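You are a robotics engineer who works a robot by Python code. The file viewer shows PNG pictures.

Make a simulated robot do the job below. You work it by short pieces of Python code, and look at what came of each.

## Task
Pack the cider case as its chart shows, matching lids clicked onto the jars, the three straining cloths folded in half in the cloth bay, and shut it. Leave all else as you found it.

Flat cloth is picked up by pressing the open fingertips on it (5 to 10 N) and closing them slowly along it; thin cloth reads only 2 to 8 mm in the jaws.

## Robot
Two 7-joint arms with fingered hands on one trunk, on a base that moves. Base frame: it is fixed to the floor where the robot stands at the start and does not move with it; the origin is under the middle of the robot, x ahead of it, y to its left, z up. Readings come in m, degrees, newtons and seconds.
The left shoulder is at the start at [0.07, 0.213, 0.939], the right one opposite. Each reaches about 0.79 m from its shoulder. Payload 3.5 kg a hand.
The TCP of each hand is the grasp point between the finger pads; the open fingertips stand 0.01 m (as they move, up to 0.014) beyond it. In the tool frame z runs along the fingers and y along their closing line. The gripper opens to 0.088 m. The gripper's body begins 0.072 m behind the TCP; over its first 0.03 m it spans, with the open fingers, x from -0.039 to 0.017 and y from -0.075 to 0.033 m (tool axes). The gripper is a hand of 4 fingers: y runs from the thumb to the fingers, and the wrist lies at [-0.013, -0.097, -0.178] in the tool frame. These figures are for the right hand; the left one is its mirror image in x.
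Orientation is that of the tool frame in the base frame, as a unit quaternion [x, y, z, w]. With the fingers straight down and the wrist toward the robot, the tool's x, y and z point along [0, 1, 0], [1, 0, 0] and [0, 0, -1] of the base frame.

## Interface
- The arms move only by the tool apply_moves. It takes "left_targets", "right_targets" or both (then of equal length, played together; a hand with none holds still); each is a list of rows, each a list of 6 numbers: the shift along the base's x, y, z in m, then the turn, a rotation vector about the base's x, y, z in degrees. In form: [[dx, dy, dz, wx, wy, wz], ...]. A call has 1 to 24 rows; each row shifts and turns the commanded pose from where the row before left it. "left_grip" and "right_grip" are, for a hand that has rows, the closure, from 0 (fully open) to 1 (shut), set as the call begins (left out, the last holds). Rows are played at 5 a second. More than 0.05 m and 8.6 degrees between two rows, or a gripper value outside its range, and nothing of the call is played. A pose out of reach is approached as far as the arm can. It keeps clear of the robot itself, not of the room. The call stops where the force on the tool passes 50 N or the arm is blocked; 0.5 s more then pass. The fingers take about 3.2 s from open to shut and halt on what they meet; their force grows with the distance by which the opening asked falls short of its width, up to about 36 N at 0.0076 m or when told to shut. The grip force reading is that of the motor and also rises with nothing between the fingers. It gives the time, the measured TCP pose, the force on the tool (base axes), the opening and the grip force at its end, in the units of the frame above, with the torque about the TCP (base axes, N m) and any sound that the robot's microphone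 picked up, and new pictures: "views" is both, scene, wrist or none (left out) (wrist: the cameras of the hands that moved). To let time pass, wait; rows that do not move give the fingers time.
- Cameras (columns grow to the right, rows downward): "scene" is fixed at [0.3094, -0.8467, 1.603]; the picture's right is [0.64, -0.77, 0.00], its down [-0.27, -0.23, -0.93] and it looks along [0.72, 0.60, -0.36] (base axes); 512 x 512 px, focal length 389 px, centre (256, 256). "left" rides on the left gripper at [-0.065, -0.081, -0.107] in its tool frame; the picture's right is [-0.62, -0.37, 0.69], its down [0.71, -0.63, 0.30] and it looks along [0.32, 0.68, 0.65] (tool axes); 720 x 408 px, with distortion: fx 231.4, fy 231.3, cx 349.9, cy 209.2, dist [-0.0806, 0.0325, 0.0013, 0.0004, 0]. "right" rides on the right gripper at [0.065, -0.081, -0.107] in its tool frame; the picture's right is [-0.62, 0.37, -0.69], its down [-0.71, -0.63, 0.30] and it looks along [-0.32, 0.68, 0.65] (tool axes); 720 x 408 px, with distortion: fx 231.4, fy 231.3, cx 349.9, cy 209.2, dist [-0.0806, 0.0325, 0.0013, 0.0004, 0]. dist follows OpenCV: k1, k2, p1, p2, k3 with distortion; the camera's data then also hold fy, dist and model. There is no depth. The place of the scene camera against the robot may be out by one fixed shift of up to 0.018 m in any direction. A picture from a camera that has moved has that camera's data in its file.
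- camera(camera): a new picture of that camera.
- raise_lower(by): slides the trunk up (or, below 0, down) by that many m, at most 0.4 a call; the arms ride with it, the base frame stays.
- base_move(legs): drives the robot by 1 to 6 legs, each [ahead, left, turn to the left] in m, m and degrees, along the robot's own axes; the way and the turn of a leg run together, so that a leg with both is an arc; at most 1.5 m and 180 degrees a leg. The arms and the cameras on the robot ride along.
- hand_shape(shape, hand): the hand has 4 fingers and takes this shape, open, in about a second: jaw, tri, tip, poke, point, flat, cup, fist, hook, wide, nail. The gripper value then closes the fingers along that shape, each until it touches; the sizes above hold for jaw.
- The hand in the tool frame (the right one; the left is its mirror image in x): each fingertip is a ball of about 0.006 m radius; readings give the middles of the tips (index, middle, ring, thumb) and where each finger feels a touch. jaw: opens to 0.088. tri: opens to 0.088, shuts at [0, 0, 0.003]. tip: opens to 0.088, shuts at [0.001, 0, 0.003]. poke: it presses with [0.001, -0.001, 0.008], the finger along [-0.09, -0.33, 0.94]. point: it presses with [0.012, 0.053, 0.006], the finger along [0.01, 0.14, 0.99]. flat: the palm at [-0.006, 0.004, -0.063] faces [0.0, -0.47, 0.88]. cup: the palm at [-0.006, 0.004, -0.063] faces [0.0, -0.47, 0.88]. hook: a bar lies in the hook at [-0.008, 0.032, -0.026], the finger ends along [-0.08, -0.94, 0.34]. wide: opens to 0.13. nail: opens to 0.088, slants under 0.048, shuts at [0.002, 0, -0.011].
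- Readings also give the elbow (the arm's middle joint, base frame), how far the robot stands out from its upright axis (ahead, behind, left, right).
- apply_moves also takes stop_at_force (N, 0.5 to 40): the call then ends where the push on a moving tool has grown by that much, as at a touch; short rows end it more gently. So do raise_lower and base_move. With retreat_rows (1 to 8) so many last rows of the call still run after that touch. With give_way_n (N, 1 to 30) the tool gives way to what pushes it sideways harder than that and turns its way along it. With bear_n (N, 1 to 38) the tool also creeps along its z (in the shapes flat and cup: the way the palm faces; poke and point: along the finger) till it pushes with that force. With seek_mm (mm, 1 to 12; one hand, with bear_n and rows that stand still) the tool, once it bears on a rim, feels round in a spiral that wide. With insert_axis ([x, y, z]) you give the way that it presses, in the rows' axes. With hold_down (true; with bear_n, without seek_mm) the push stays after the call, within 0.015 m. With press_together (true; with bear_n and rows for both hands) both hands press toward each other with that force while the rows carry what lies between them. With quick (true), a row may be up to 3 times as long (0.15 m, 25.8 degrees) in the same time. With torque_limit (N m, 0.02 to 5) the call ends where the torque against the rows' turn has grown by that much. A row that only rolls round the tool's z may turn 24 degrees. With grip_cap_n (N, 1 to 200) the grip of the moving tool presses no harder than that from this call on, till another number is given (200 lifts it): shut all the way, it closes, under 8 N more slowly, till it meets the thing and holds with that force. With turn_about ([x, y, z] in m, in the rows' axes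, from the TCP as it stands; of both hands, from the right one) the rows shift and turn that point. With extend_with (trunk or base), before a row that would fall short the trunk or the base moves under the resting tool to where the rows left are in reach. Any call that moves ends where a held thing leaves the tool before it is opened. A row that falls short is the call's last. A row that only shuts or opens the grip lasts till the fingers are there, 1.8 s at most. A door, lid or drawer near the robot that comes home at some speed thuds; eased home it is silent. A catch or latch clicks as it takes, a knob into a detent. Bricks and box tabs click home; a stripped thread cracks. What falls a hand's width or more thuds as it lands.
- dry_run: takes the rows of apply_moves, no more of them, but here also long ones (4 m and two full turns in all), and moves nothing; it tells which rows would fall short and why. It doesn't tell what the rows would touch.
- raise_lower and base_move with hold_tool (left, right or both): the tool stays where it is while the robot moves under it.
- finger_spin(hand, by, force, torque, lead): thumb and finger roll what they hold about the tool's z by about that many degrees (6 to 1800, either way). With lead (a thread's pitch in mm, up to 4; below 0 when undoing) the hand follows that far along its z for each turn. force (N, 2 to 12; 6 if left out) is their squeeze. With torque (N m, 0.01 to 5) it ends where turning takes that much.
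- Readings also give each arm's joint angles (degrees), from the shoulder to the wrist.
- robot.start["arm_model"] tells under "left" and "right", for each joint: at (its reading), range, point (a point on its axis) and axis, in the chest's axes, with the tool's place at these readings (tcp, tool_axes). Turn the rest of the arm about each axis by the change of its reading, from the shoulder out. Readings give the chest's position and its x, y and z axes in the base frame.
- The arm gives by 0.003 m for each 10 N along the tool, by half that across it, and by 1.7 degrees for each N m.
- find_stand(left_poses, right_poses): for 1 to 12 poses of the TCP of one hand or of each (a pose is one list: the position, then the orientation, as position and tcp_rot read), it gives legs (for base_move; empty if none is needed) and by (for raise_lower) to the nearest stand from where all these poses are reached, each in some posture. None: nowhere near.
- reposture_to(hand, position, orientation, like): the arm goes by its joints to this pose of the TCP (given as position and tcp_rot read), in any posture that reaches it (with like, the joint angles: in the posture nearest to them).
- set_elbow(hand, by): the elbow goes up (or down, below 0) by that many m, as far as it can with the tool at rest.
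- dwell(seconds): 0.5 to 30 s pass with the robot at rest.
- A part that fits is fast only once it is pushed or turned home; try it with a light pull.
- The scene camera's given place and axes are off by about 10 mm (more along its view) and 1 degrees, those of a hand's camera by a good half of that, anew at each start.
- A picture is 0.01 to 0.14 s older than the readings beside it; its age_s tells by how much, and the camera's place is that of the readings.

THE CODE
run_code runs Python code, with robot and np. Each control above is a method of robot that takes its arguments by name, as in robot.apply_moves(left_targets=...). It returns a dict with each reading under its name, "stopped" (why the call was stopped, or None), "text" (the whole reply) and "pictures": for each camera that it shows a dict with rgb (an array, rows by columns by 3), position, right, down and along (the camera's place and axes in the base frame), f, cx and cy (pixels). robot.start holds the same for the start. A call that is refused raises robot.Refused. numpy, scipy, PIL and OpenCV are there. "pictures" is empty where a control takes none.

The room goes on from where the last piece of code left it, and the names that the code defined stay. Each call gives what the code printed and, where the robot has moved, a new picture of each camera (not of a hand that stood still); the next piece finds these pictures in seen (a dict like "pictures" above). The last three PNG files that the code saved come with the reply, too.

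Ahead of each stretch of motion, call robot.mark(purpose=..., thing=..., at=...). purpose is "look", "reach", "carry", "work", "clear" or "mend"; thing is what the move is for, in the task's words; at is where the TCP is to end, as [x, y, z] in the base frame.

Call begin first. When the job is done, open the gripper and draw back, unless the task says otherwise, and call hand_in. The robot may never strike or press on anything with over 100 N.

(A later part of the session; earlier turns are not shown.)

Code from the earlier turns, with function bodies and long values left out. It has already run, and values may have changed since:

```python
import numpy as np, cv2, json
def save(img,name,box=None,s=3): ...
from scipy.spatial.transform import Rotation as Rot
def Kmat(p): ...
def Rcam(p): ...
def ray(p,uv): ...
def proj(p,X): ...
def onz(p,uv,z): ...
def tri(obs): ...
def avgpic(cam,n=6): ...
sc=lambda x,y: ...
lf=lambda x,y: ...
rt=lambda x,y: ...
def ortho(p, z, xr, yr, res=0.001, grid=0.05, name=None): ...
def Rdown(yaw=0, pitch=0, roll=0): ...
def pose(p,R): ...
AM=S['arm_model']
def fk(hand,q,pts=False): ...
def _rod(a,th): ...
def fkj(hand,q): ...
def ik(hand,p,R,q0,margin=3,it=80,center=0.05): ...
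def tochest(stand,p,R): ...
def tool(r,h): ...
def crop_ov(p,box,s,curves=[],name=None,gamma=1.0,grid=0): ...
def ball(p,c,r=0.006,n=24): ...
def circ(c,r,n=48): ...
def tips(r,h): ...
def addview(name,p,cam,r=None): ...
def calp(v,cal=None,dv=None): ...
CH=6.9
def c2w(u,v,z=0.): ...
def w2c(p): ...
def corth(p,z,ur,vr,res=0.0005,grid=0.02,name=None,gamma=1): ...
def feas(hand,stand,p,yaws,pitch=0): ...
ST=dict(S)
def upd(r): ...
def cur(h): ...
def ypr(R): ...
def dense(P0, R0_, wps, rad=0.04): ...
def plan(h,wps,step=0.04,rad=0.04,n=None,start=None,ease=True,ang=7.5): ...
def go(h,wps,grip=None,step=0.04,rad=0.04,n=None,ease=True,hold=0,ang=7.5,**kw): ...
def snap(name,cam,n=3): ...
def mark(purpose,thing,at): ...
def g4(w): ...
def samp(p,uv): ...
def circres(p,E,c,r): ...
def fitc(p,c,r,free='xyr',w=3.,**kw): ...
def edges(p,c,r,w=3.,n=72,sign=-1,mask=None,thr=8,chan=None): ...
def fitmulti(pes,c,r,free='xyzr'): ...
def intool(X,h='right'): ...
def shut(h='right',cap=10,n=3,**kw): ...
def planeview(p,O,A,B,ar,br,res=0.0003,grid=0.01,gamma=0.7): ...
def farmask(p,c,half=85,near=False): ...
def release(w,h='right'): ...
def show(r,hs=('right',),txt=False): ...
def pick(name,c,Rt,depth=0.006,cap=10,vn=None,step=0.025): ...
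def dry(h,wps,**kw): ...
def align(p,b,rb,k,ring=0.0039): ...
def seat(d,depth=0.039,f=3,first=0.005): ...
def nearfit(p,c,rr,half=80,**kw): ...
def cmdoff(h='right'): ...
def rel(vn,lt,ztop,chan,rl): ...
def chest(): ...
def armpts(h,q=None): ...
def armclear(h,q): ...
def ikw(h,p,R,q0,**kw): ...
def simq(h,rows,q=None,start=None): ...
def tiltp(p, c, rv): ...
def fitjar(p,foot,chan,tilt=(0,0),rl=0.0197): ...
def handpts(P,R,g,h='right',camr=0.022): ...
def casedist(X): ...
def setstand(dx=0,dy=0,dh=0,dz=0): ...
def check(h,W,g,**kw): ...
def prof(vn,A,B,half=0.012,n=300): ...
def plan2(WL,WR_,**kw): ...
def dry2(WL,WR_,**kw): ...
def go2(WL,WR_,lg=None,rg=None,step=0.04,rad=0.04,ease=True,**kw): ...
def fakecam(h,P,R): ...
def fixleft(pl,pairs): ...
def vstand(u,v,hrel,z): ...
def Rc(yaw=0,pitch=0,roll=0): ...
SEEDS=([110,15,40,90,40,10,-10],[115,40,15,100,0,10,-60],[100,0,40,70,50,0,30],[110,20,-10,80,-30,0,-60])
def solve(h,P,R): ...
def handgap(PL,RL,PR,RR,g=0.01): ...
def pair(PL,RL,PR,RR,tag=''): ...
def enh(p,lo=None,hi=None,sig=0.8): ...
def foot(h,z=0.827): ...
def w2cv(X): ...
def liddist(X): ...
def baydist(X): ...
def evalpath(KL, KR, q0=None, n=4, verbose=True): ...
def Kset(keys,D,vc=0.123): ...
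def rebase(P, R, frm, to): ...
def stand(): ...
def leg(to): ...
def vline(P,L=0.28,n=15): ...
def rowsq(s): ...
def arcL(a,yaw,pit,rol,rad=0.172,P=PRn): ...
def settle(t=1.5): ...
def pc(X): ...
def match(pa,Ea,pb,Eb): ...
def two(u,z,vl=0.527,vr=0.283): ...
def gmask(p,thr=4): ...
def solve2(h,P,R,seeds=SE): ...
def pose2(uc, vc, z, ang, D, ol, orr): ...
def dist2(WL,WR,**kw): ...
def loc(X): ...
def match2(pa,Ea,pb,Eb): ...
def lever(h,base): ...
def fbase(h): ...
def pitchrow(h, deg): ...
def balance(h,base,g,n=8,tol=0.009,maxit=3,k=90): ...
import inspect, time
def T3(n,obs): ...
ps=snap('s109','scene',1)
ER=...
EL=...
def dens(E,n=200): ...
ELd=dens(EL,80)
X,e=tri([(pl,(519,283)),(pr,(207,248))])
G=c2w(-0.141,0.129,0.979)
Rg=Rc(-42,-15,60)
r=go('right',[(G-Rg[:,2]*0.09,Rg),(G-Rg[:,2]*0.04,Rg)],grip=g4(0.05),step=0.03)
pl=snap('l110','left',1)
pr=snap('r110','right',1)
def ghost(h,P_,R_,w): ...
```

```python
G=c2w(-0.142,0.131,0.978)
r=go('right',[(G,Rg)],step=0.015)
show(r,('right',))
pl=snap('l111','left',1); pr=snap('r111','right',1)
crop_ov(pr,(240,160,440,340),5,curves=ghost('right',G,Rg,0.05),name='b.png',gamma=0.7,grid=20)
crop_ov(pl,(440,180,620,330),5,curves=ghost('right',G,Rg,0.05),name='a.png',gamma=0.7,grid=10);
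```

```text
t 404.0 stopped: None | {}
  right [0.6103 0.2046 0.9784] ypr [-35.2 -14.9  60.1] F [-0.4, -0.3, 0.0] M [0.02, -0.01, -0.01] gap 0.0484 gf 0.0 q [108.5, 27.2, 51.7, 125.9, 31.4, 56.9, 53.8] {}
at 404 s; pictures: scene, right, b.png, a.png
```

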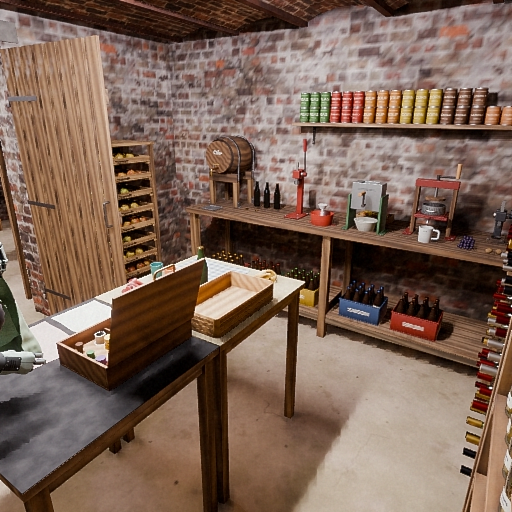

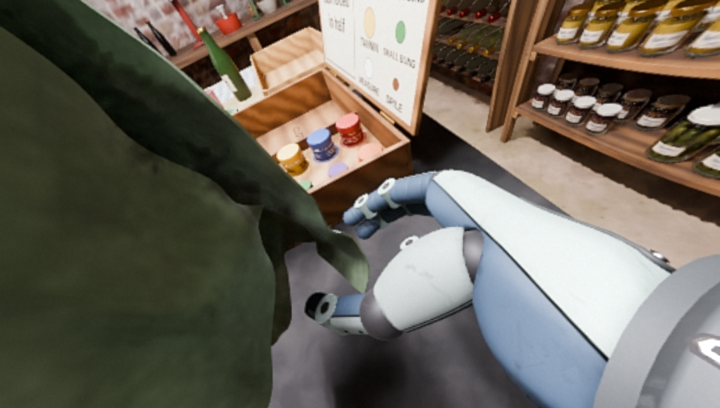

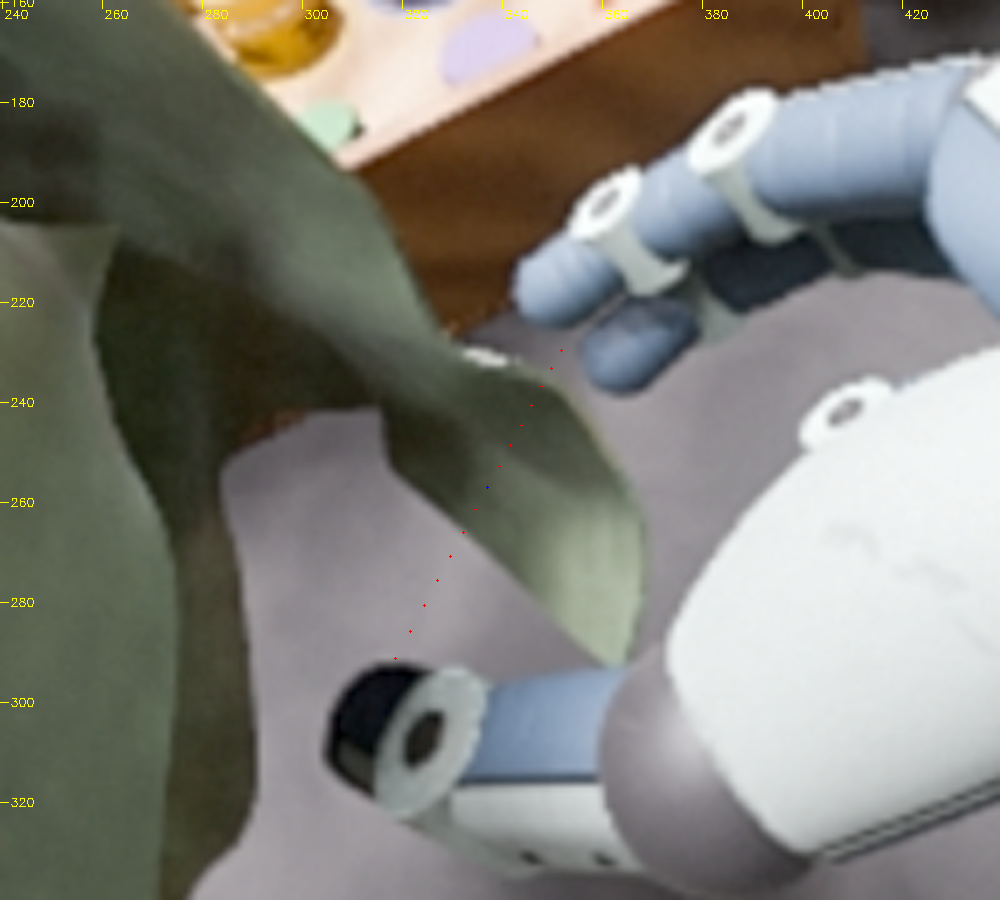

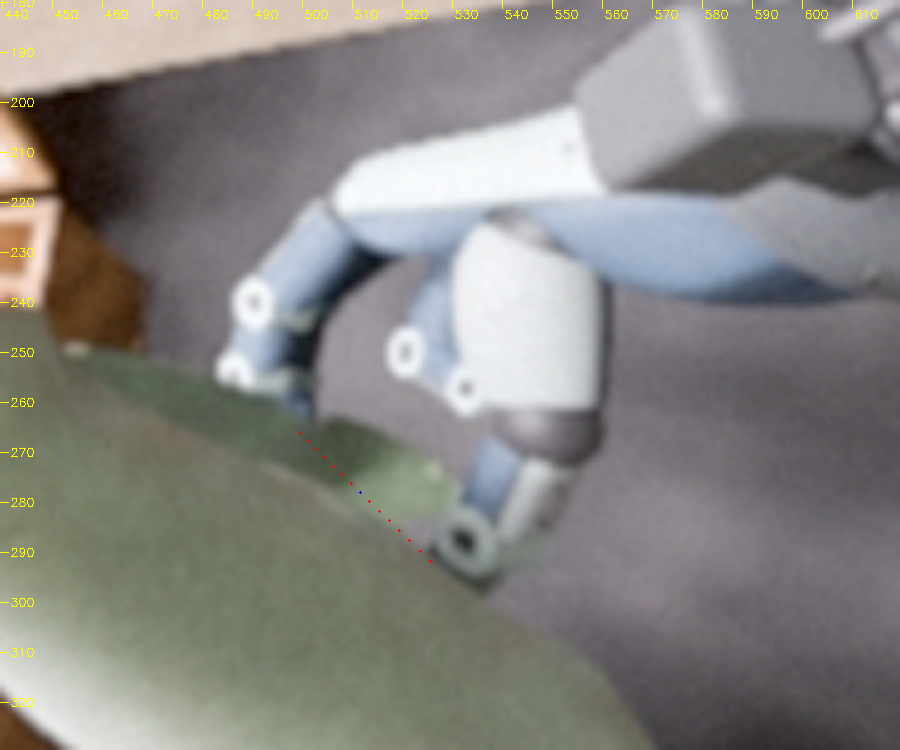

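```python
r=shut('right',cap=15,n=10)
show(r,('right',)); print(np.round(ST['right_fingertips'],4))
pl=snap('l112','left',1); pr=snap('r112','right',1)
crop_ov(pr,(240,160,440,340),5,name='b.png',gamma=0.7,grid=20)
crop_ov(pl,(440,180,620,330),5,name='a.png',gamma=0.7,grid=10);
```

```text
t 408.7 stopped: None | {}
  right [0.6102 0.2048 0.9784] ypr [-35.2 -14.9  60.1] F [-0.5, -0.2, 0.0] M [0.02, -0.02, -0.01] gap 0.0 gf 15.1 q [108.5, 27.2, 51.7, 125.9, 31.4, 56.9, 53.8] {'right_mean force': [-0.42, -0.19, 0.07]}
[[ 0.0076  0.0003  0.0032]
 [-0.0071 -0.0021  0.0022]
 [-0.0209 -0.0044 -0.055 ]
 [ 0.0002 -0.0074  0.0035]]
at 409 s; pictures: scene, right, b.png, a.png
```

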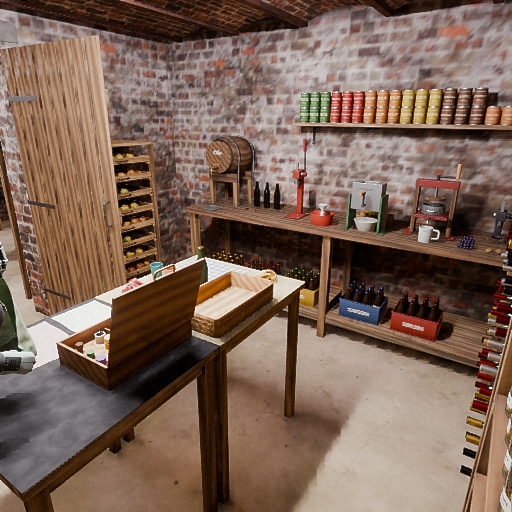

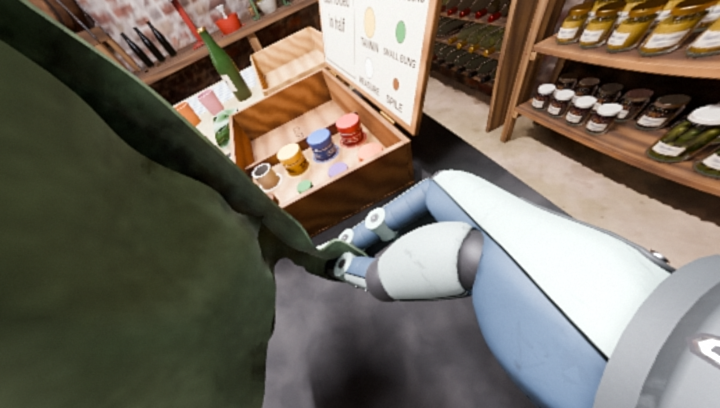

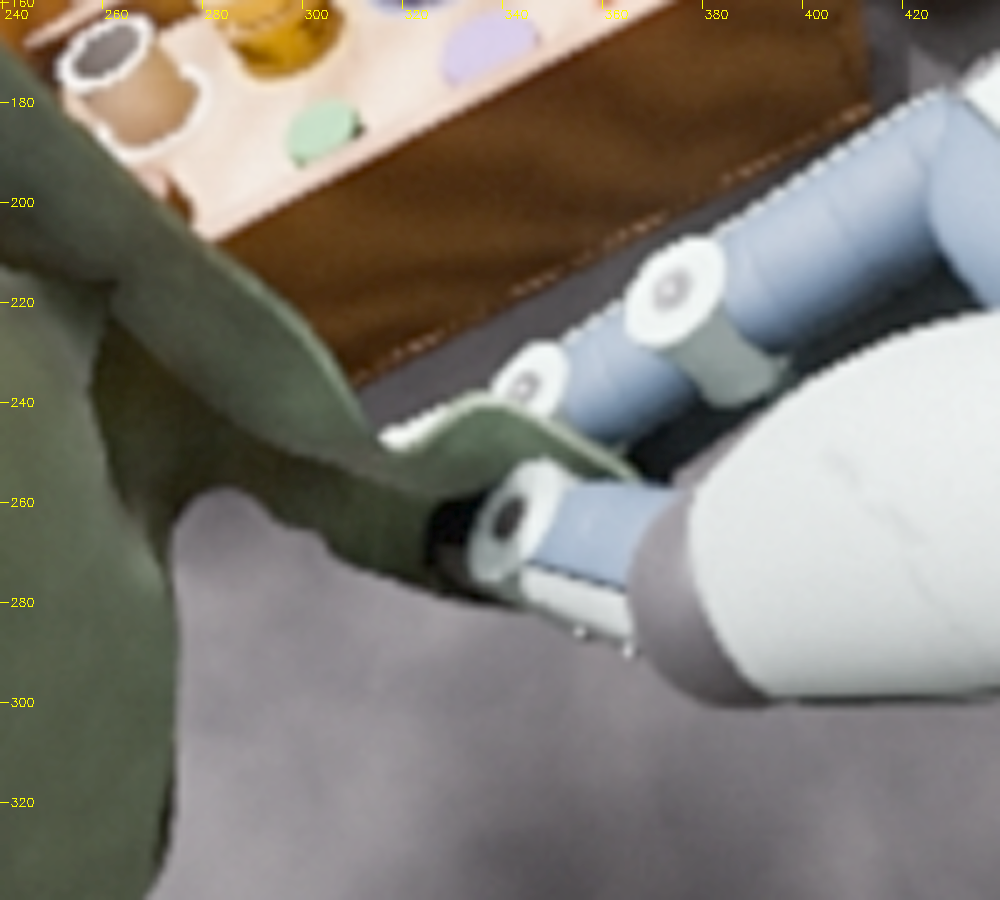

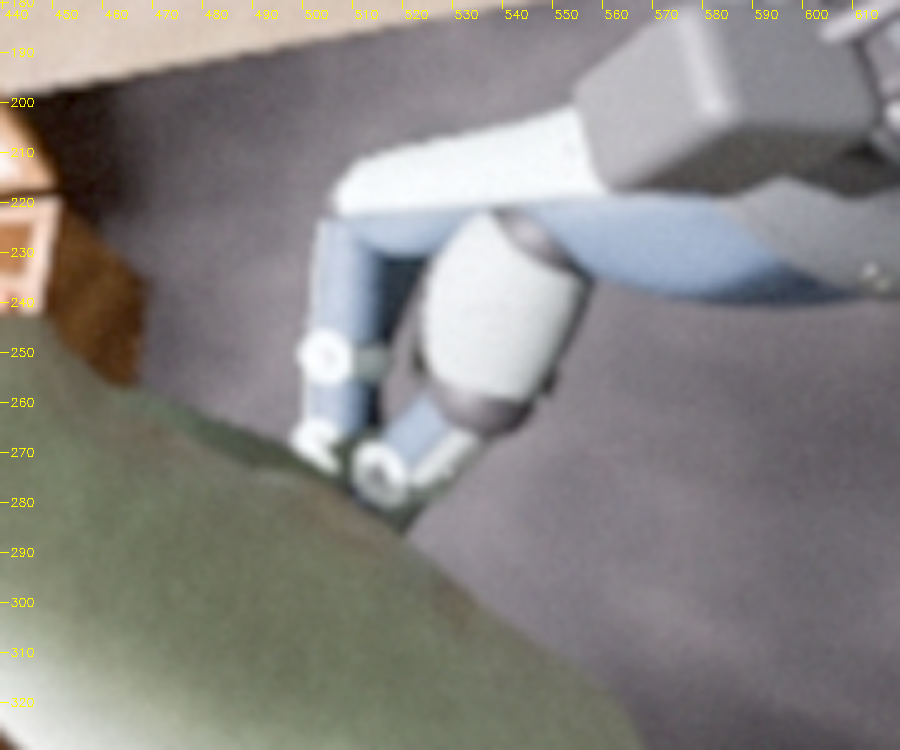

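```python
print(robot.start['stands out'], ST['stands out'], ST['chest position'], ST['trunk travel left (down, up)'], stand())
print(SEEDS)
print(np.round(AM['right']['point'],3))
```

```text
[0.6, 0.26, 0.36, 0.27] [0.53, 0.26, 0.43, 0.4] [0.1092, 0.2153, 1.1983] [-0.761, 0.079] (np.float64(-0.642639745701518), np.float64(0.2048886459633332), -4.9)
([110, 15, 40, 90, 40, 10, -10], [115, 40, 15, 100, 0, 10, -60], [100, 0, 40, 70, 50, 0, 30], [110, 20, -10, 80, -30, 0, -60])
[[ 0.068 -0.146  0.   ]
 [ 0.068 -0.213  0.   ]
 [ 0.109 -0.204  0.078]
 [ 0.23  -0.182  0.246]
 [ 0.38  -0.157  0.41 ]
 [ 0.43  -0.186  0.454]
 [ 0.463 -0.186  0.41 ]]
at 409 s; pictures: none, as the robot has not moved
```

```python
sv=(ST['chest position'],ST['chest axes'])
def Kpath(keys,D=0.165):
    KL=[];KR=[]
    for (u,vc,z,ol,orr) in keys:
        a,b=pose2(u,vc,z,-90,D,ol,orr); KL.append(a);KR.append(b)
    return KL,KR
def tryst(st,zc,keys,D=0.165,verbose=False):
    vstand(*st,zc); KL,KR=Kpath(keys,D)
    q0={'left':solve('left',*KL[0])[0],'right':solve('right',*KR[0])[0]}
    o=evalpath(KL,KR,q0=q0,n=2,verbose=verbose)
    ST['chest position'],ST['chest axes']=sv
    return o
np.set_printoptions(linewidth=200,suppress=True,precision=3)
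UZ=[(0.195,1.13),(0.21,1.09),(0.27,1.045),(0.335,0.975),(0.30,0.945),(0.25,0.905),(0.208,0.878)]
t0=time.time()
print('SB')
keys=[(u,0.123,z,(-20,p,-8),(-5,p,0)) for (u,z),p in zip(UZ,(20,20,27,30,27,20,12))]
print(tryst((-0.405,0.238,-12),1.2,keys,verbose=True))
for st in [(0.0,0.72,-50),(0.0,0.72,-60),(0.05,0.72,-50),(0.05,0.72,-40),(0.03,0.76,-55)]:
    keys=[(u,0.123,z,(-40,5,-15),(-20,5,-10)) for (u,z) in UZ]
    print(st,tryst(st,1.2,keys,verbose=(st==(0.0,0.72,-50))))
print(time.time()-t0)
```

```text
SB
0 [132, 32, 55, 107, 39, 18, -24] [135, 14, 45, 95, 38, 14, -15] [0.0, 37.383, 0.351, 0.244, 0.213, 0.0, 34.638, 0.137, 0.08, 0.214, 0.04]
1 [126, 32, 53, 104, 33, 22, -27] [130, 12, 44, 92, 34, 17, -16] [0.0, 39.615, 0.34, 0.233, 0.174, 0.0, 34.791, 0.117, 0.069, 0.174, 0.04]
2 [115, 30, 49, 93, 15, 27, -40] [117, 7, 40, 79, 25, 25, -21] [0.0, 50.775, 0.327, 0.221, 0.128, 0.0, 29.541, 0.101, 0.057, 0.129, 0.043]
3 [100, 23, 46, 70, 0, 21, -47] [98, -3, 36, 49, 15, 19, -27] [0.0, 46.157, 0.308, 0.202, 0.061, 0.0, 20.415, 0.08, 0.037, 0.063, 0.044]
4 [99, 25, 45, 78, 1, 26, -47] [100, 1, 35, 61, 16, 25, -25] [0.0, 47.872, 0.299, 0.194, 0.036, 0.0, 23.744, 0.073, 0.029, 0.039, 0.043]
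5 [99, 26, 45, 86, 7, 30, -43] [102, 4, 36, 72, 19, 27, -23] [0.0, 48.779, 0.288, 0.186, 0.022, 0.0, 26.914, 0.065, 0.017, 0.017, 0.04]
6 [99, 25, 47, 91, 15, 29, -38] [103, 6, 37, 78, 23, 24, -21] [0.0, 48.444, 0.279, 0.182, 0.005, 0.0, 28.887, 0.06, 0.008, -0.0, 0.037]
[ 0.    37.383  0.279  0.182  0.005  0.    20.415  0.06   0.008 -0.     0.037]
0 [127, -22, 75, 64, 71, 0, 13] [135, 36, 35, 75, 29, -23, -70] [0.0, 1.0, 0.375, 0.236, 0.216, 0.0, 35.345, 0.182, 0.075, 0.217, 0.055]
1 [122, -20, 72, 68, 68, 5, 15] [129, 35, 36, 76, 26, -18, -69] [0.0, 3.167, 0.363, 0.225, 0.176, 0.0, 40.724, 0.163, 0.064, 0.177, 0.055]
2 [116, -12, 66, 73, 61, 11, 12] [118, 26, 39, 65, 22, -17, -66] [0.0, 10.601, 0.351, 0.212, 0.131, 0.0, 48.868, 0.149, 0.051, 0.133, 0.055]
3 [107, -6, 58, 71, 50, 16, 5] [102, 13, 40, 44, 19, -19, -64] [0.0, 16.546, 0.331, 0.193, 0.062, 0.0, 36.12, 0.129, 0.031, 0.062, 0.055]
4 [104, -11, 58, 71, 51, 19, 9] [103, 20, 39, 55, 16, -13, -66] [0.0, 11.987, 0.323, 0.184, 0.037, 0.0, 43.19, 0.121, 0.023, 0.038, 0.055]
5 [99, -18, 57, 67, 53, 23, 13] [102, 28, 37, 64, 11, -6, -69] [0.0, 4.555, 0.311, 0.175, 0.018, 0.0, 51.348, 0.109, 0.012, 0.012, 0.055]
6 [90, -22, 63, 61, 57, 31, 9] [101, 34, 35, 70, 7, -3, -73] [0.0, 0.5, 0.304, 0.173, 0.005, 0.0, 57.402, 0.102, 0.004, -0.003, 0.055]
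(0.0, 0.72, -50) [ 0.     0.5    0.304  0.173  0.005  0.    35.345  0.102  0.004 -0.003  0.055]
(0.0, 0.72, -60) [ 0.     4.159  0.304  0.173  0.005  0.013  0.5    0.102  0.004 -0.003  0.055]
(0.05, 0.72, -50) [ 0.019  0.5    0.304  0.173  0.005  0.    30.236  0.102  0.004 -0.003  0.055]
(0.05, 0.72, -40) [ 0.102  0.5    0.314  0.173  0.005  0.    19.424  0.102  0.004 -0.003  0.055]
(0.03, 0.76, -55) [ 0.012  0.5    0.304  0.173  0.005  0.012  0.5    0.09   0.004 -0.003  0.055]
1.0803086757659912
at 409 s; pictures: none, as the robot has not moved
```

```python
WL=[(c2w(-0.215,0.125,1.175),Rc(-55,8,0)),(c2w(-0.293,0.03,1.075),Rc(-65,0,0))]
WR=[(c2w(-0.085,0.09,1.02),Rc(8,-8,35)),(c2w(-0.066,0.03,1.075),Rc(60,0,0))]
print(dry2(WL,WR,step=0.025),np.round(dist2(WL,WR,step=0.025),3))
LL=[(c2w(-0.297,0.02,1.025),Rc(-65,0,0)),(c2w(-0.30,0.11,0.93),Rc(-65,0,0)),(c2w(-0.30,0.19,0.868),Rc(-65,0,0)),(c2w(-0.30,0.232,0.846),Rc(-65,0,0))]
LR=[(c2w(-0.064,0.02,1.025),Rc(60,0,0)),(c2w(-0.063,0.11,0.93),Rc(60,0,0)),(c2w(-0.063,0.19,0.868),Rc(60,0,0)),(c2w(-0.063,0.232,0.846),Rc(60,0,0))]
print(dry2(WL+LL,WR+LR,step=0.045))
print(evalpath([cur('left')]+WL+LL,[cur('right')]+WR+LR))
```

```text
True [0.234 0.224 0.216 0.21  0.205 0.202 0.2   0.2   0.198 0.196 0.194 0.195 0.197 0.201 0.207 0.214 0.223 0.227]
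True
0 [143, 35, 65, 111, 39, -7, -41] [108, 27, 52, 125, 31, 56, 54] [0.0, 27.468, 0.429, 0.273, 0.325, 0.0, 18.655, 0.281, 0.155, 0.139, 0.117]
1 [141, 25, 70, 116, 39, -9, -35] [122, 28, 39, 93, 9, -15, -12] [0.0, 28.333, 0.398, 0.251, 0.331, 0.0, 47.941, 0.135, 0.075, 0.116, 0.033]
2 [133, 2, 72, 113, 36, -2, -30] [131, 20, 25, 79, -3, -41, -64] [0.0, 25.149, 0.355, 0.251, 0.314, 0.0, 38.734, 0.111, 0.064, 0.17, 0.07]
3 [127, -2, 68, 113, 34, 6, -30] [126, 20, 24, 79, -5, -37, -67] [0.0, 20.543, 0.347, 0.249, 0.29, 0.0, 43.286, 0.091, 0.047, 0.122, 0.075]
4 [116, 8, 54, 127, 26, 25, -43] [112, 10, 28, 76, -4, -23, -64] [0.0, 17.432, 0.379, 0.269, 0.26, 0.0, 32.799, 0.124, 0.078, 0.047, 0.079]
5 [106, 23, 41, 131, 12, 32, -68] [101, -1, 31, 66, -2, -18, -61] [0.0, 13.081, 0.415, 0.299, 0.248, 0.0, 21.606, 0.169, 0.12, 0.016, 0.079]
6 [103, 32, 35, 131, 6, 31, -82] [96, -8, 32, 58, 0, -18, -60] [0.0, 12.515, 0.439, 0.324, 0.248, 0.0, 15.287, 0.197, 0.149, 0.009, 0.079]
[ 0.    12.492  0.347  0.241  0.248  0.    15.287  0.091  0.047  0.009  0.019]
at 409 s; pictures: scene
```

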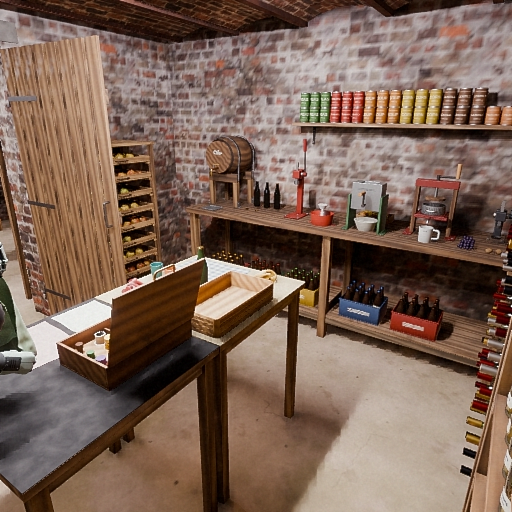

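```python
WL=[(c2w(-0.235,0.135,1.16),Rc(-55,8,0)),(c2w(-0.296,0.035,1.075),Rc(-65,0,0))]
WR=[(c2w(-0.075,0.09,1.015),Rc(8,-8,38)),(c2w(-0.064,0.025,1.075),Rc(60,0,-5))]
d=dist2(WL,WR,step=0.025); print(np.round(d,3))
o=evalpath([cur('left')]+WL,[cur('right')]+WR,n=6); print(o)
if d.max()<0.24 and o[-1]>0.028 and dry2(WL,WR,step=0.025):
    mark('mend','green straining cloth',WR[-1][0])
    r=go2(WL,WR,step=0.025); show(r,('left','right')); print(np.round(ST['left_fingertips'],4),np.round(ST['right_fingertips'],4))
```

```text
[0.234 0.225 0.218 0.213 0.21  0.21  0.211 0.214 0.215 0.214 0.212 0.21  0.21  0.212 0.214 0.218 0.223 0.229 0.232]
0 [143, 35, 65, 111, 39, -7, -41] [108, 27, 52, 125, 31, 56, 54] [0.0, 27.468, 0.429, 0.273, 0.325, 0.0, 18.655, 0.281, 0.155, 0.139, 0.117]
1 [142, 27, 70, 122, 39, -5, -32] [119, 28, 39, 90, 6, -17, -11] [0.0, 21.777, 0.413, 0.268, 0.332, 0.0, 50.663, 0.123, 0.068, 0.106, 0.056]
2 [133, 3, 72, 114, 36, -1, -29] [134, 19, 22, 83, -4, -35, -66] [0.0, 25.928, 0.36, 0.255, 0.316, 0.0, 35.936, 0.118, 0.069, 0.17, 0.066]
[ 0.    21.777  0.36   0.253  0.316  0.    18.655  0.109  0.064  0.104  0.042]
t 413.0 stopped: None | {}
  left [0.469 0.09  1.075] ypr [-58.2  -0.    0. ] F [2.3, 0.0, -0.6] M [-0.02, 0.01, -0.04] gap 0.0 gf 14.9 q [134.2, 2.6, 71.8, 114.6, 35.9, -1.6, -28.6] {}
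  right [0.7   0.109 1.075] ypr [66.9 -0.6 -4.7] F [-2.2, -0.3, -0.3] M [0.05, -0.01, -0.05] gap 0.0 gf 14.8 q [135.0, 17.7, 20.5, 83.2, -5.8, -35.7, -64.3] {}
[[-0.009  0.002  0.003]
 [ 0.008 -0.003  0.003]
 [ 0.022 -0.004 -0.055]
 [-0.001 -0.003  0.003]] [[ 0.008  0.     0.003]
 [-0.007 -0.002  0.002]
 [-0.021 -0.004 -0.055]
 [ 0.001 -0.005  0.003]]
at 413 s; pictures: scene, right, left
```

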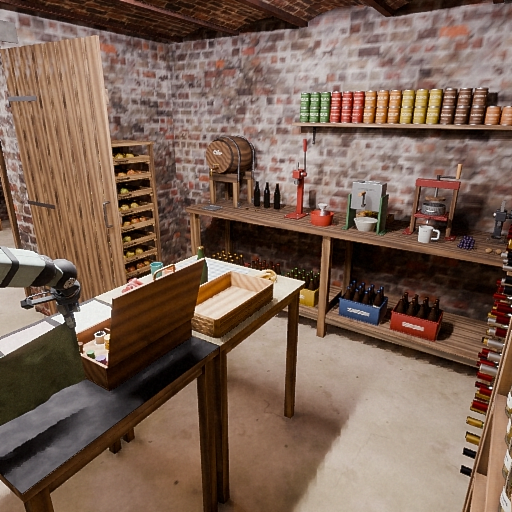

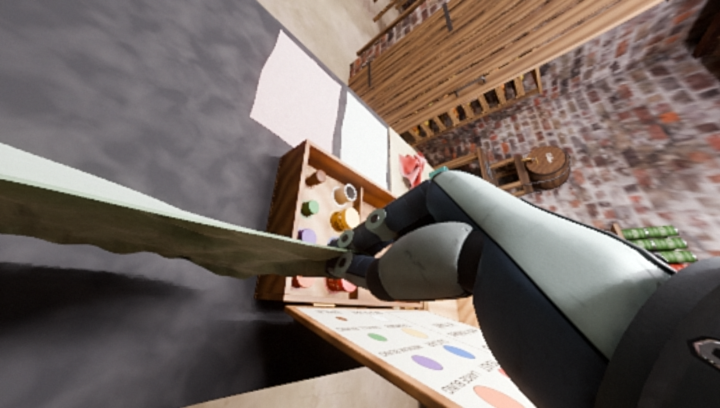

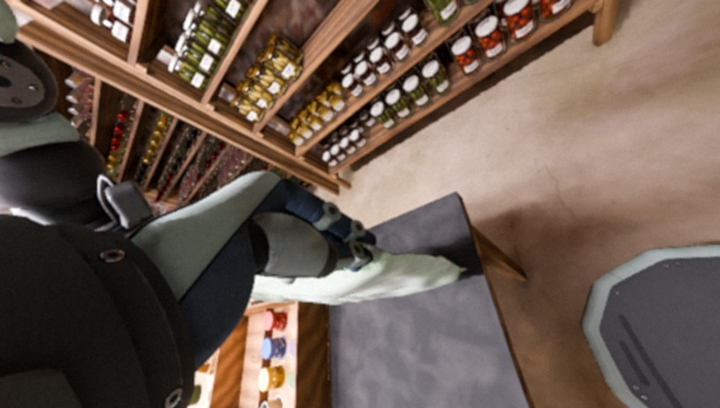

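```python
VZ=[(0.035,1.03),(0.12,0.94),(0.195,0.875),(0.245,0.846)]
LL=[(c2w(-0.295,v+0.002,z),Rc(-65,0,0)) for v,z in VZ]
LR=[(c2w(-0.066,v-0.002,z),Rc(60,0,-8)) for v,z in VZ]
print(np.round(dist2(LL,LR,step=0.022),3))
mark('mend','green straining cloth',LR[-1][0])
if dry2(LL,LR,step=0.022):
    r=go2(LL,LR,step=0.022); show(r,('left','right'))
    pl=snap('l113','left',1); pr=snap('r113','right',1); ps=snap('s113','scene',2)
    corth(pl,0.828,(-0.38,0.04),(-0.05,0.35),res=0.0006,name='a.png');corth(pr,0.828,(-0.38,0.04),(-0.05,0.35),res=0.0006,name='b.png');
```

```text
[0.231 0.23  0.229 0.229 0.229 0.229 0.229 0.229 0.229 0.229 0.229 0.229 0.229 0.229 0.229 0.229]
t 417.8 stopped: None | {}
  left [0.444 0.303 0.846] ypr [-58.1   0.1  -0.1] F [1.2, -0.4, -0.7] M [0.01, 0.08, -0.06] gap 0.0 gf 14.5 q [103.5, 36.6, 35.2, 132.1, 6.0, 28.9, -85.2] {}
  right [0.673 0.327 0.846] ypr [67.   0.3 -8.3] F [-0.7, -0.1, 0.2] M [0.01, 0.01, -0.04] gap 0.0 gf 15.0 q [100.6, -11.5, 28.8, 66.0, 0.5, -6.1, -58.2] {}
at 418 s; pictures: scene, right, left, a.png, b.png
```

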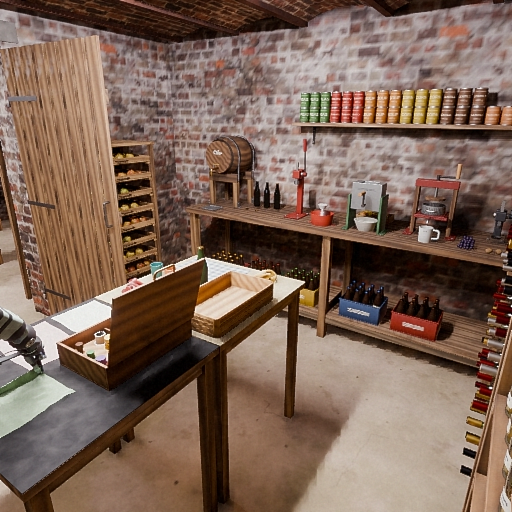

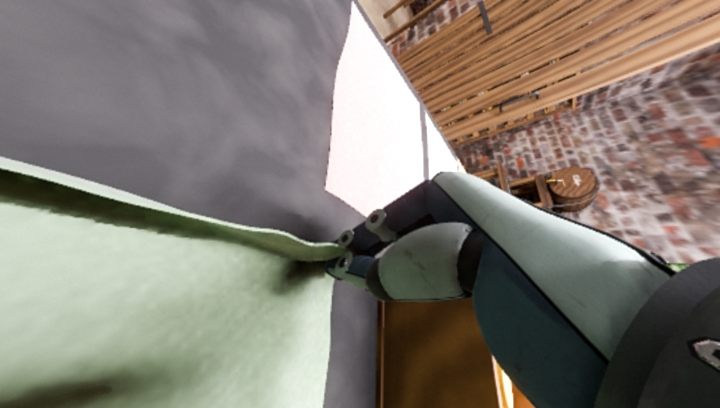

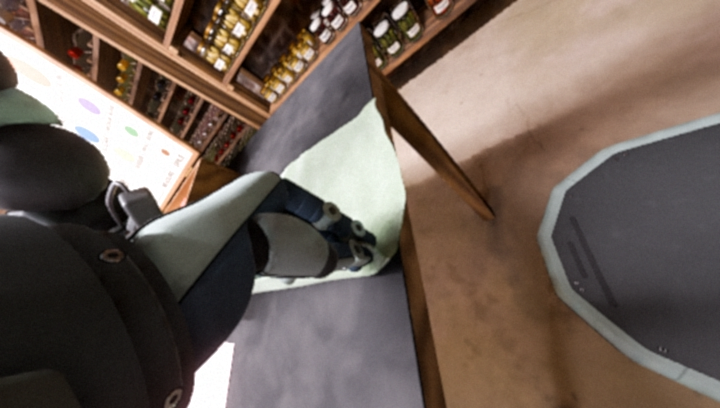

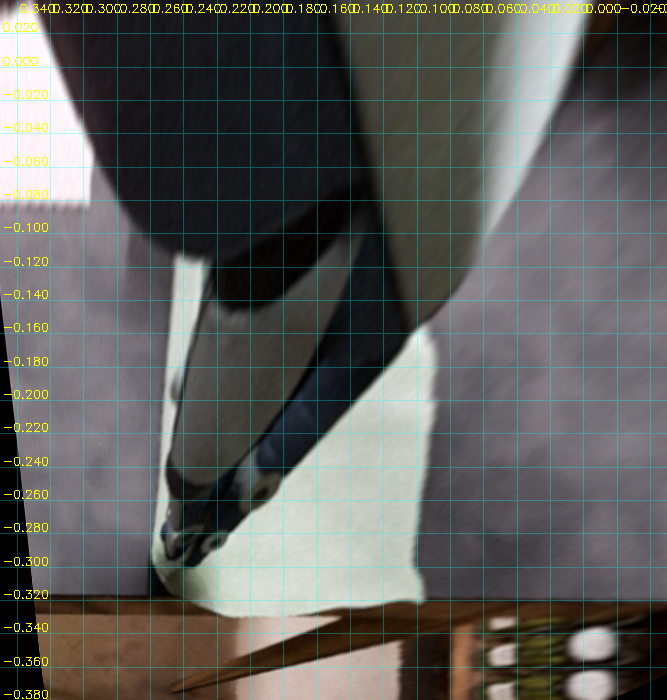

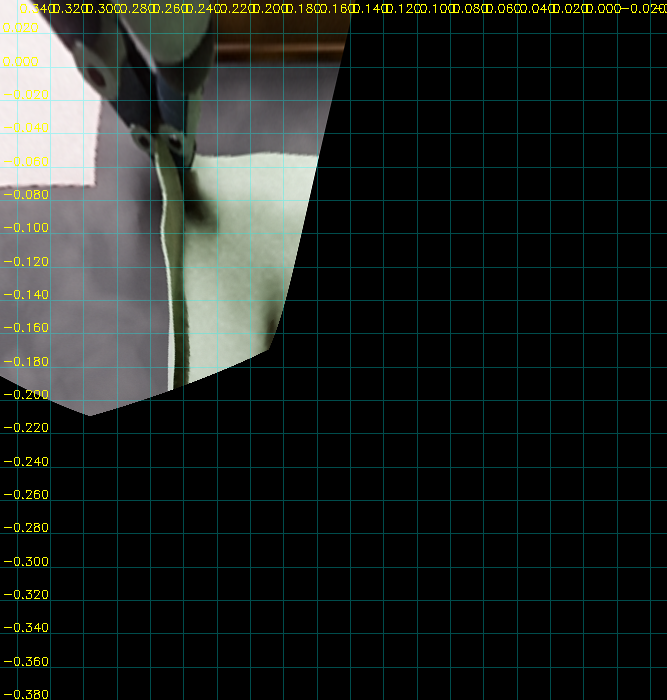

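```python
mark('clear','green straining cloth',c2w(-0.066,0.25,0.885))
d=(c2w(0,0.002,0)-c2w(0,0,0)).tolist()+[0,0,0]
r=upd(robot.apply_moves(left_targets=[d]*3+[[0.]*6]*4,right_targets=[d]*3+[[0.]*6]*4,left_grip=g4(0.045),right_grip=g4(0.045)))
PL,RL_=cur('left'); PR,RR_=cur('right')
r=go2([(PL+[0,0,0.04],RL_)],[(PR+[0,0,0.04],RR_)],step=0.02); show(r,('left','right'))
```

```text
t 420.5 stopped: None | {}
  left [0.444 0.309 0.885] ypr [-58.1  -0.   -0.1] F [0.7, -0.4, -0.8] M [0.01, 0.06, -0.06] gap 0.0442 gf 0.2 q [112.0, 39.2, 36.1, 137.0, 11.9, 26.1, -79.3] {}
  right [0.672 0.334 0.886] ypr [67.   0.4 -8.3] F [-0.5, 0.1, -0.1] M [0.01, -0.05, -0.03] gap 0.0448 gf 0.0 q [106.2, -10.4, 32.4, 69.8, 3.5, -7.6, -57.5] {}
at 420 s; pictures: scene, right, left
```

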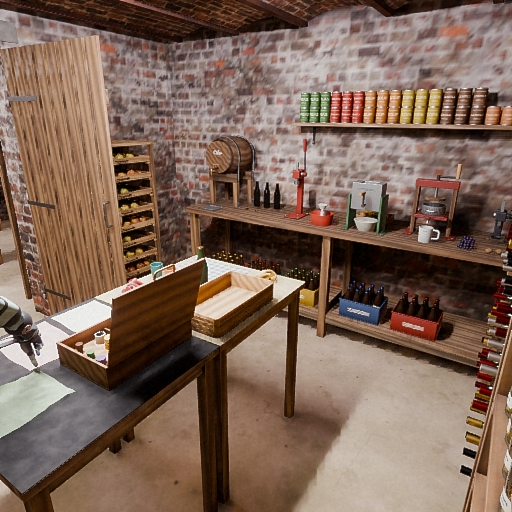

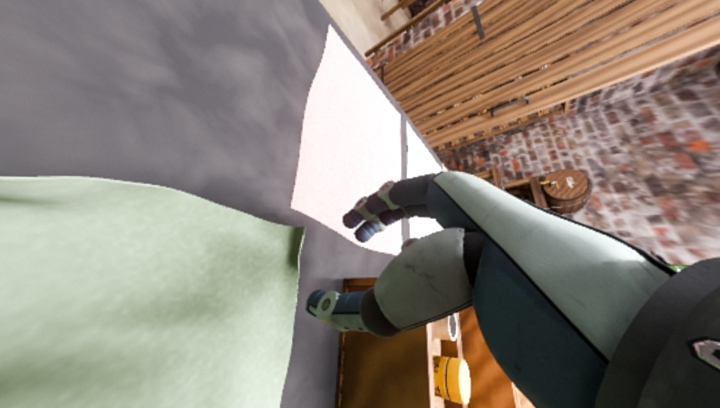

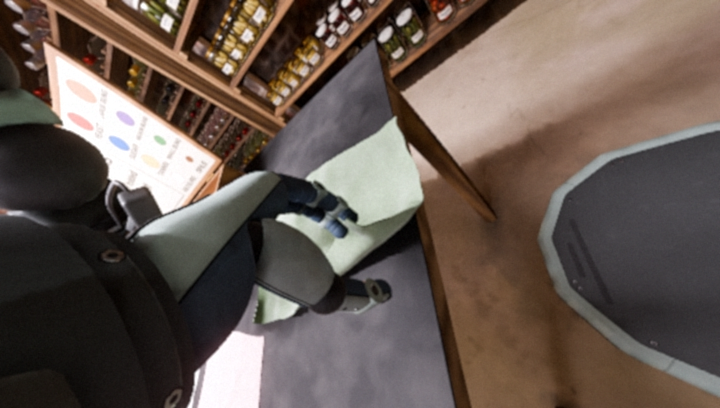

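```python
pl=snap('l114','left',2); pr=snap('r114','right',2); ps=snap('s114','scene',3)
a=corth(ps,0.828,(-0.25,0.04),(0.02,0.35),res=0.0005); b=corth(pr,0.828,(-0.25,0.04),(0.02,0.35),res=0.0005)
print(type(a))
corth(ps,0.828,(-0.25,0.04),(0.02,0.35),res=0.0005,name='a.png');corth(pr,0.828,(-0.25,0.04),(0.02,0.35),res=0.0005,name='b.png')
X,e=tri([(pr,(304,227)),(pl,(256,323))]); print(pc(X),e)
print(pc(onz(ps,(75,391),0.828)))
WL=[(c2w(-0.20,0.27,0.92),Rc(-35)),(c2w(-0.075,0.25,0.90),Rc(-5,0,0))]
WR=[(c2w(-0.08,0.14,0.92),Rc(30,0,-4)),(c2w(-0.075,0.11,0.90),Rc(5,0,0))]
print(evalpath([cur('left')]+WL,[cur('right')]+WR,n=6))
```

```text
<class 'numpy.ndarray'>
[-0.055  0.281  0.83 ] [[-0.7, 0.7], [-0.4, 0.5]]
[-0.057  0.085  0.828]
0 [112, 39, 36, 137, 12, 26, -79] [106, -11, 32, 69, 3, -8, -58] [0.0, 7.476, 0.457, 0.335, 0.245, 0.0, 12.419, 0.244, 0.196, 0.034, 0.055]
1 [120, 33, 39, 129, 26, 28, -41] [117, 3, 35, 92, 17, 7, -36] [0.0, 15.307, 0.424, 0.291, 0.154, 0.0, 26.452, 0.196, 0.143, 0.047, 0.064]
2 [111, 15, 45, 97, 42, 21, -10] [113, 3, 37, 91, 30, 14, -12] [0.0, 37.661, 0.324, 0.233, 0.034, 0.0, 26.269, 0.185, 0.091, 0.032, -0.022]
[ 0.     7.476  0.324  0.233  0.034  0.    12.419  0.185  0.091  0.026 -0.022]
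at 420 s; pictures: a.png, b.png
```

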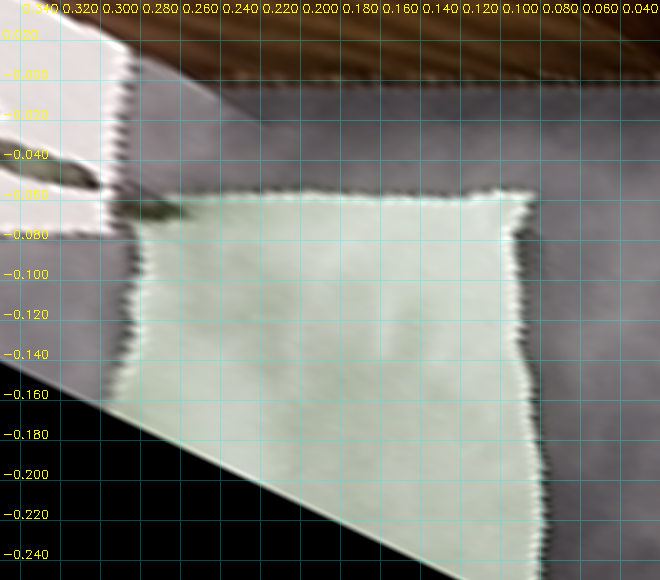

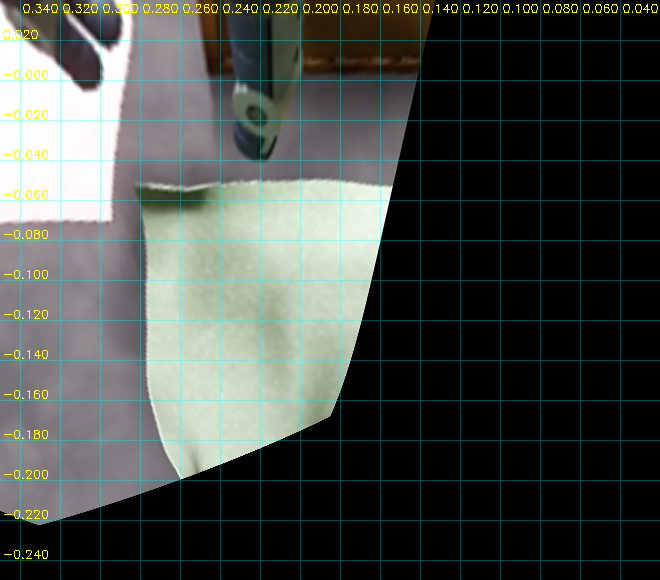

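```python
sv=(ST['chest position'],ST['chest axes'])
UZ=[(0.30,1.14),(0.345,1.10),(0.31,1.06),(0.24,0.99),(0.185,0.945),(0.23,0.915),(0.28,0.88),(0.312,0.86)]
PP=[25,30,27,15,8,12,18,22]
for st,yl,yr,rl,rr in [((-0.405,0.238,-12),-28,-2,-4,-4),((-0.405,0.238,-12),-30,-5,-6,-6),((-0.39,0.238,-12),-30,-5,-6,-6)]:
    keys=[(u,0.123,z,(yl,p,rl),(yr,p,rr)) for (u,z),p in zip(UZ,PP)]
    print(st,tryst(st,1.2,keys,D=0.156,verbose=(yl==-30 and st[0]<-0.4)))
for yy in (12,15,18):
    a=(c2w(-0.069,0.261,0.835),Rc(-yy)); b=(c2w(-0.069,0.105,0.835),Rc(yy))
    print(yy,handgap(*a,*b,g=0.032),[ (baydist(X)-r_).min() for X,r_ in (handpts(*a,0.032,'left'),handpts(*b,0.032,'right'))],dry2([(a[0]+[0,0,0.06],a[1]),a],[(b[0]+[0,0,0.06],b[1]),b]))
```

```text
(-0.405, 0.238, -12) [ 0.    39.788  0.277  0.174 -0.008  0.    17.841  0.06   0.014  0.006  0.033]
0 [124, 27, 48, 79, 17, 2, -43] [118, 2, 54, 59, 42, 12, -35] [0.0, 46.312, 0.361, 0.241, 0.223, 0.0, 25.315, 0.153, 0.091, 0.224, 0.044]
1 [113, 24, 47, 68, 6, 3, -48] [108, -4, 50, 44, 32, 14, -38] [0.0, 47.456, 0.351, 0.231, 0.181, 0.0, 19.392, 0.133, 0.081, 0.182, 0.046]
2 [113, 27, 46, 78, 7, 9, -48] [109, 2, 51, 60, 34, 21, -34] [0.0, 50.08, 0.339, 0.219, 0.144, 0.0, 24.925, 0.124, 0.069, 0.145, 0.045]
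3 [114, 27, 45, 90, 15, 13, -43] [109, 7, 52, 75, 41, 22, -29] [0.0, 49.955, 0.316, 0.197, 0.078, 0.0, 30.082, 0.108, 0.047, 0.08, 0.038]
4 [113, 26, 44, 98, 20, 17, -38] [108, 10, 52, 85, 45, 23, -24] [0.0, 45.86, 0.3, 0.182, 0.04, 0.0, 33.344, 0.098, 0.033, 0.042, 0.033]
5 [105, 24, 43, 86, 11, 16, -44] [101, 6, 49, 71, 37, 24, -30] [0.0, 47.356, 0.293, 0.176, 0.025, 0.0, 28.532, 0.084, 0.026, 0.024, 0.036]
6 [94, 21, 42, 70, 0, 13, -50] [91, -1, 45, 51, 27, 22, -36] [0.0, 44.109, 0.286, 0.174, 0.002, 0.0, 21.679, 0.077, 0.017, 0.01, 0.04]
7 [86, 18, 42, 56, -7, 8, -51] [80, -9, 43, 28, 20, 16, -40] [0.0, 40.619, 0.284, 0.175, -0.011, 0.0, 14.237, 0.07, 0.016, 0.006, 0.042]
(-0.405, 0.238, -12) [ 0.    40.619  0.284  0.174 -0.011  0.    14.237  0.07   0.016  0.006  0.033]
(-0.39, 0.238, -12) [ 0.    41.569  0.284  0.174 -0.011  0.    18.443  0.07   0.016  0.006  0.033]
12 0.01668903232232459 [np.float64(0.02039774694624652), np.float64(0.013952484530895927)] True
15 0.027082815034898386 [np.float64(0.02137411637126617), np.float64(0.013350725973088064)] True
18 0.037709349848940366 [np.float64(0.022456356658460047), np.float64(0.012876829832836641)] True
at 420 s; pictures: scene
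```

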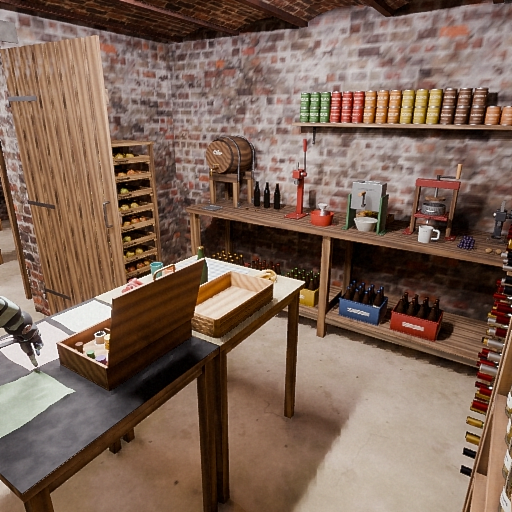

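```python
GLc=c2w(-0.069,0.261,0.835); GRc=c2w(-0.070,0.105,0.835); RLc=Rc(-14); RRc=Rc(14)
WL=[(c2w(-0.19,0.275,0.905),Rc(-40)),(GLc+[0,0,0.03],RLc)]
WR=[(c2w(-0.08,0.125,0.905),Rc(32,0,-3)),(GRc+[0,0,0.03],RRc)]
o=evalpath([cur('left')]+WL,[cur('right')]+WR,n=6,verbose=False); print(o)
a,b=plan2(WL,WR,step=0.035)
def simgap(a,b,g=0.032):
    PL,RL_=cur('left'); PR,RR_=cur('right'); out=[]
    for x,y in zip(a,b):
        PL=PL+x[:3]; PR=PR+y[:3]; RL_=Rot.from_rotvec(x[3:],degrees=True).as_matrix()@RL_; RR_=Rot.from_rotvec(y[3:],degrees=True).as_matrix()@RR_
        XL,rl=handpts(PL,RL_,g,'left'); XR,rr=handpts(PR,RR_,g,'right')
        out.append([handgap(PL,RL_,PR,RR_,g),(baydist(XL)-rl).min(),(baydist(XR)-rr).min(),(liddist(XR)-rr).min(),np.linalg.norm(PL-PR)])
    return np.array(out)
sg=simgap(a,b); print(sg.min(0))
if sg.min(0)[0]>0.02 and sg.min(0)[1:4].min()>0.01 and dry2(WL,WR,step=0.035):
    mark('reach','green straining cloth',GRc)
    r=go2(WL,WR,lg=g4(0.032),rg=g4(0.032),step=0.035); show(r,('left','right'))
    pl=snap('l115','left',2); pr=snap('r115','right',2)
    crop_ov(pl,(280,130,520,340),4,curves=foot('left'),name='a.png');crop_ov(pr,(180,130,420,340),4,curves=foot('right'),name='b.png');
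```

```text
[ 0.     7.476  0.329  0.237  0.025  0.    12.419  0.163  0.081  0.019  0.024]
[0.024 0.021 0.015 0.081 0.155]
t 422.7 stopped: None | {}
  left [0.667 0.344 0.865] ypr [-7.2 -0.2  0.1] F [0.6, -0.3, -0.8] M [0.03, 0.01, 0.0] gap 0.0314 gf 0.1 q [105.7, 19.8, 43.4, 95.6, 31.8, 22.5, -27.1] {}
  right [0.685 0.189 0.865] ypr [20.8 -0.3  0.4] F [-0.4, 0.2, 0.1] M [-0.02, -0.03, -0.02] gap 0.0325 gf 0.0 q [109.0, 4.9, 32.9, 88.0, 19.4, 13.0, -24.1] {}
at 423 s; pictures: scene, right, left, a.png, b.png
```

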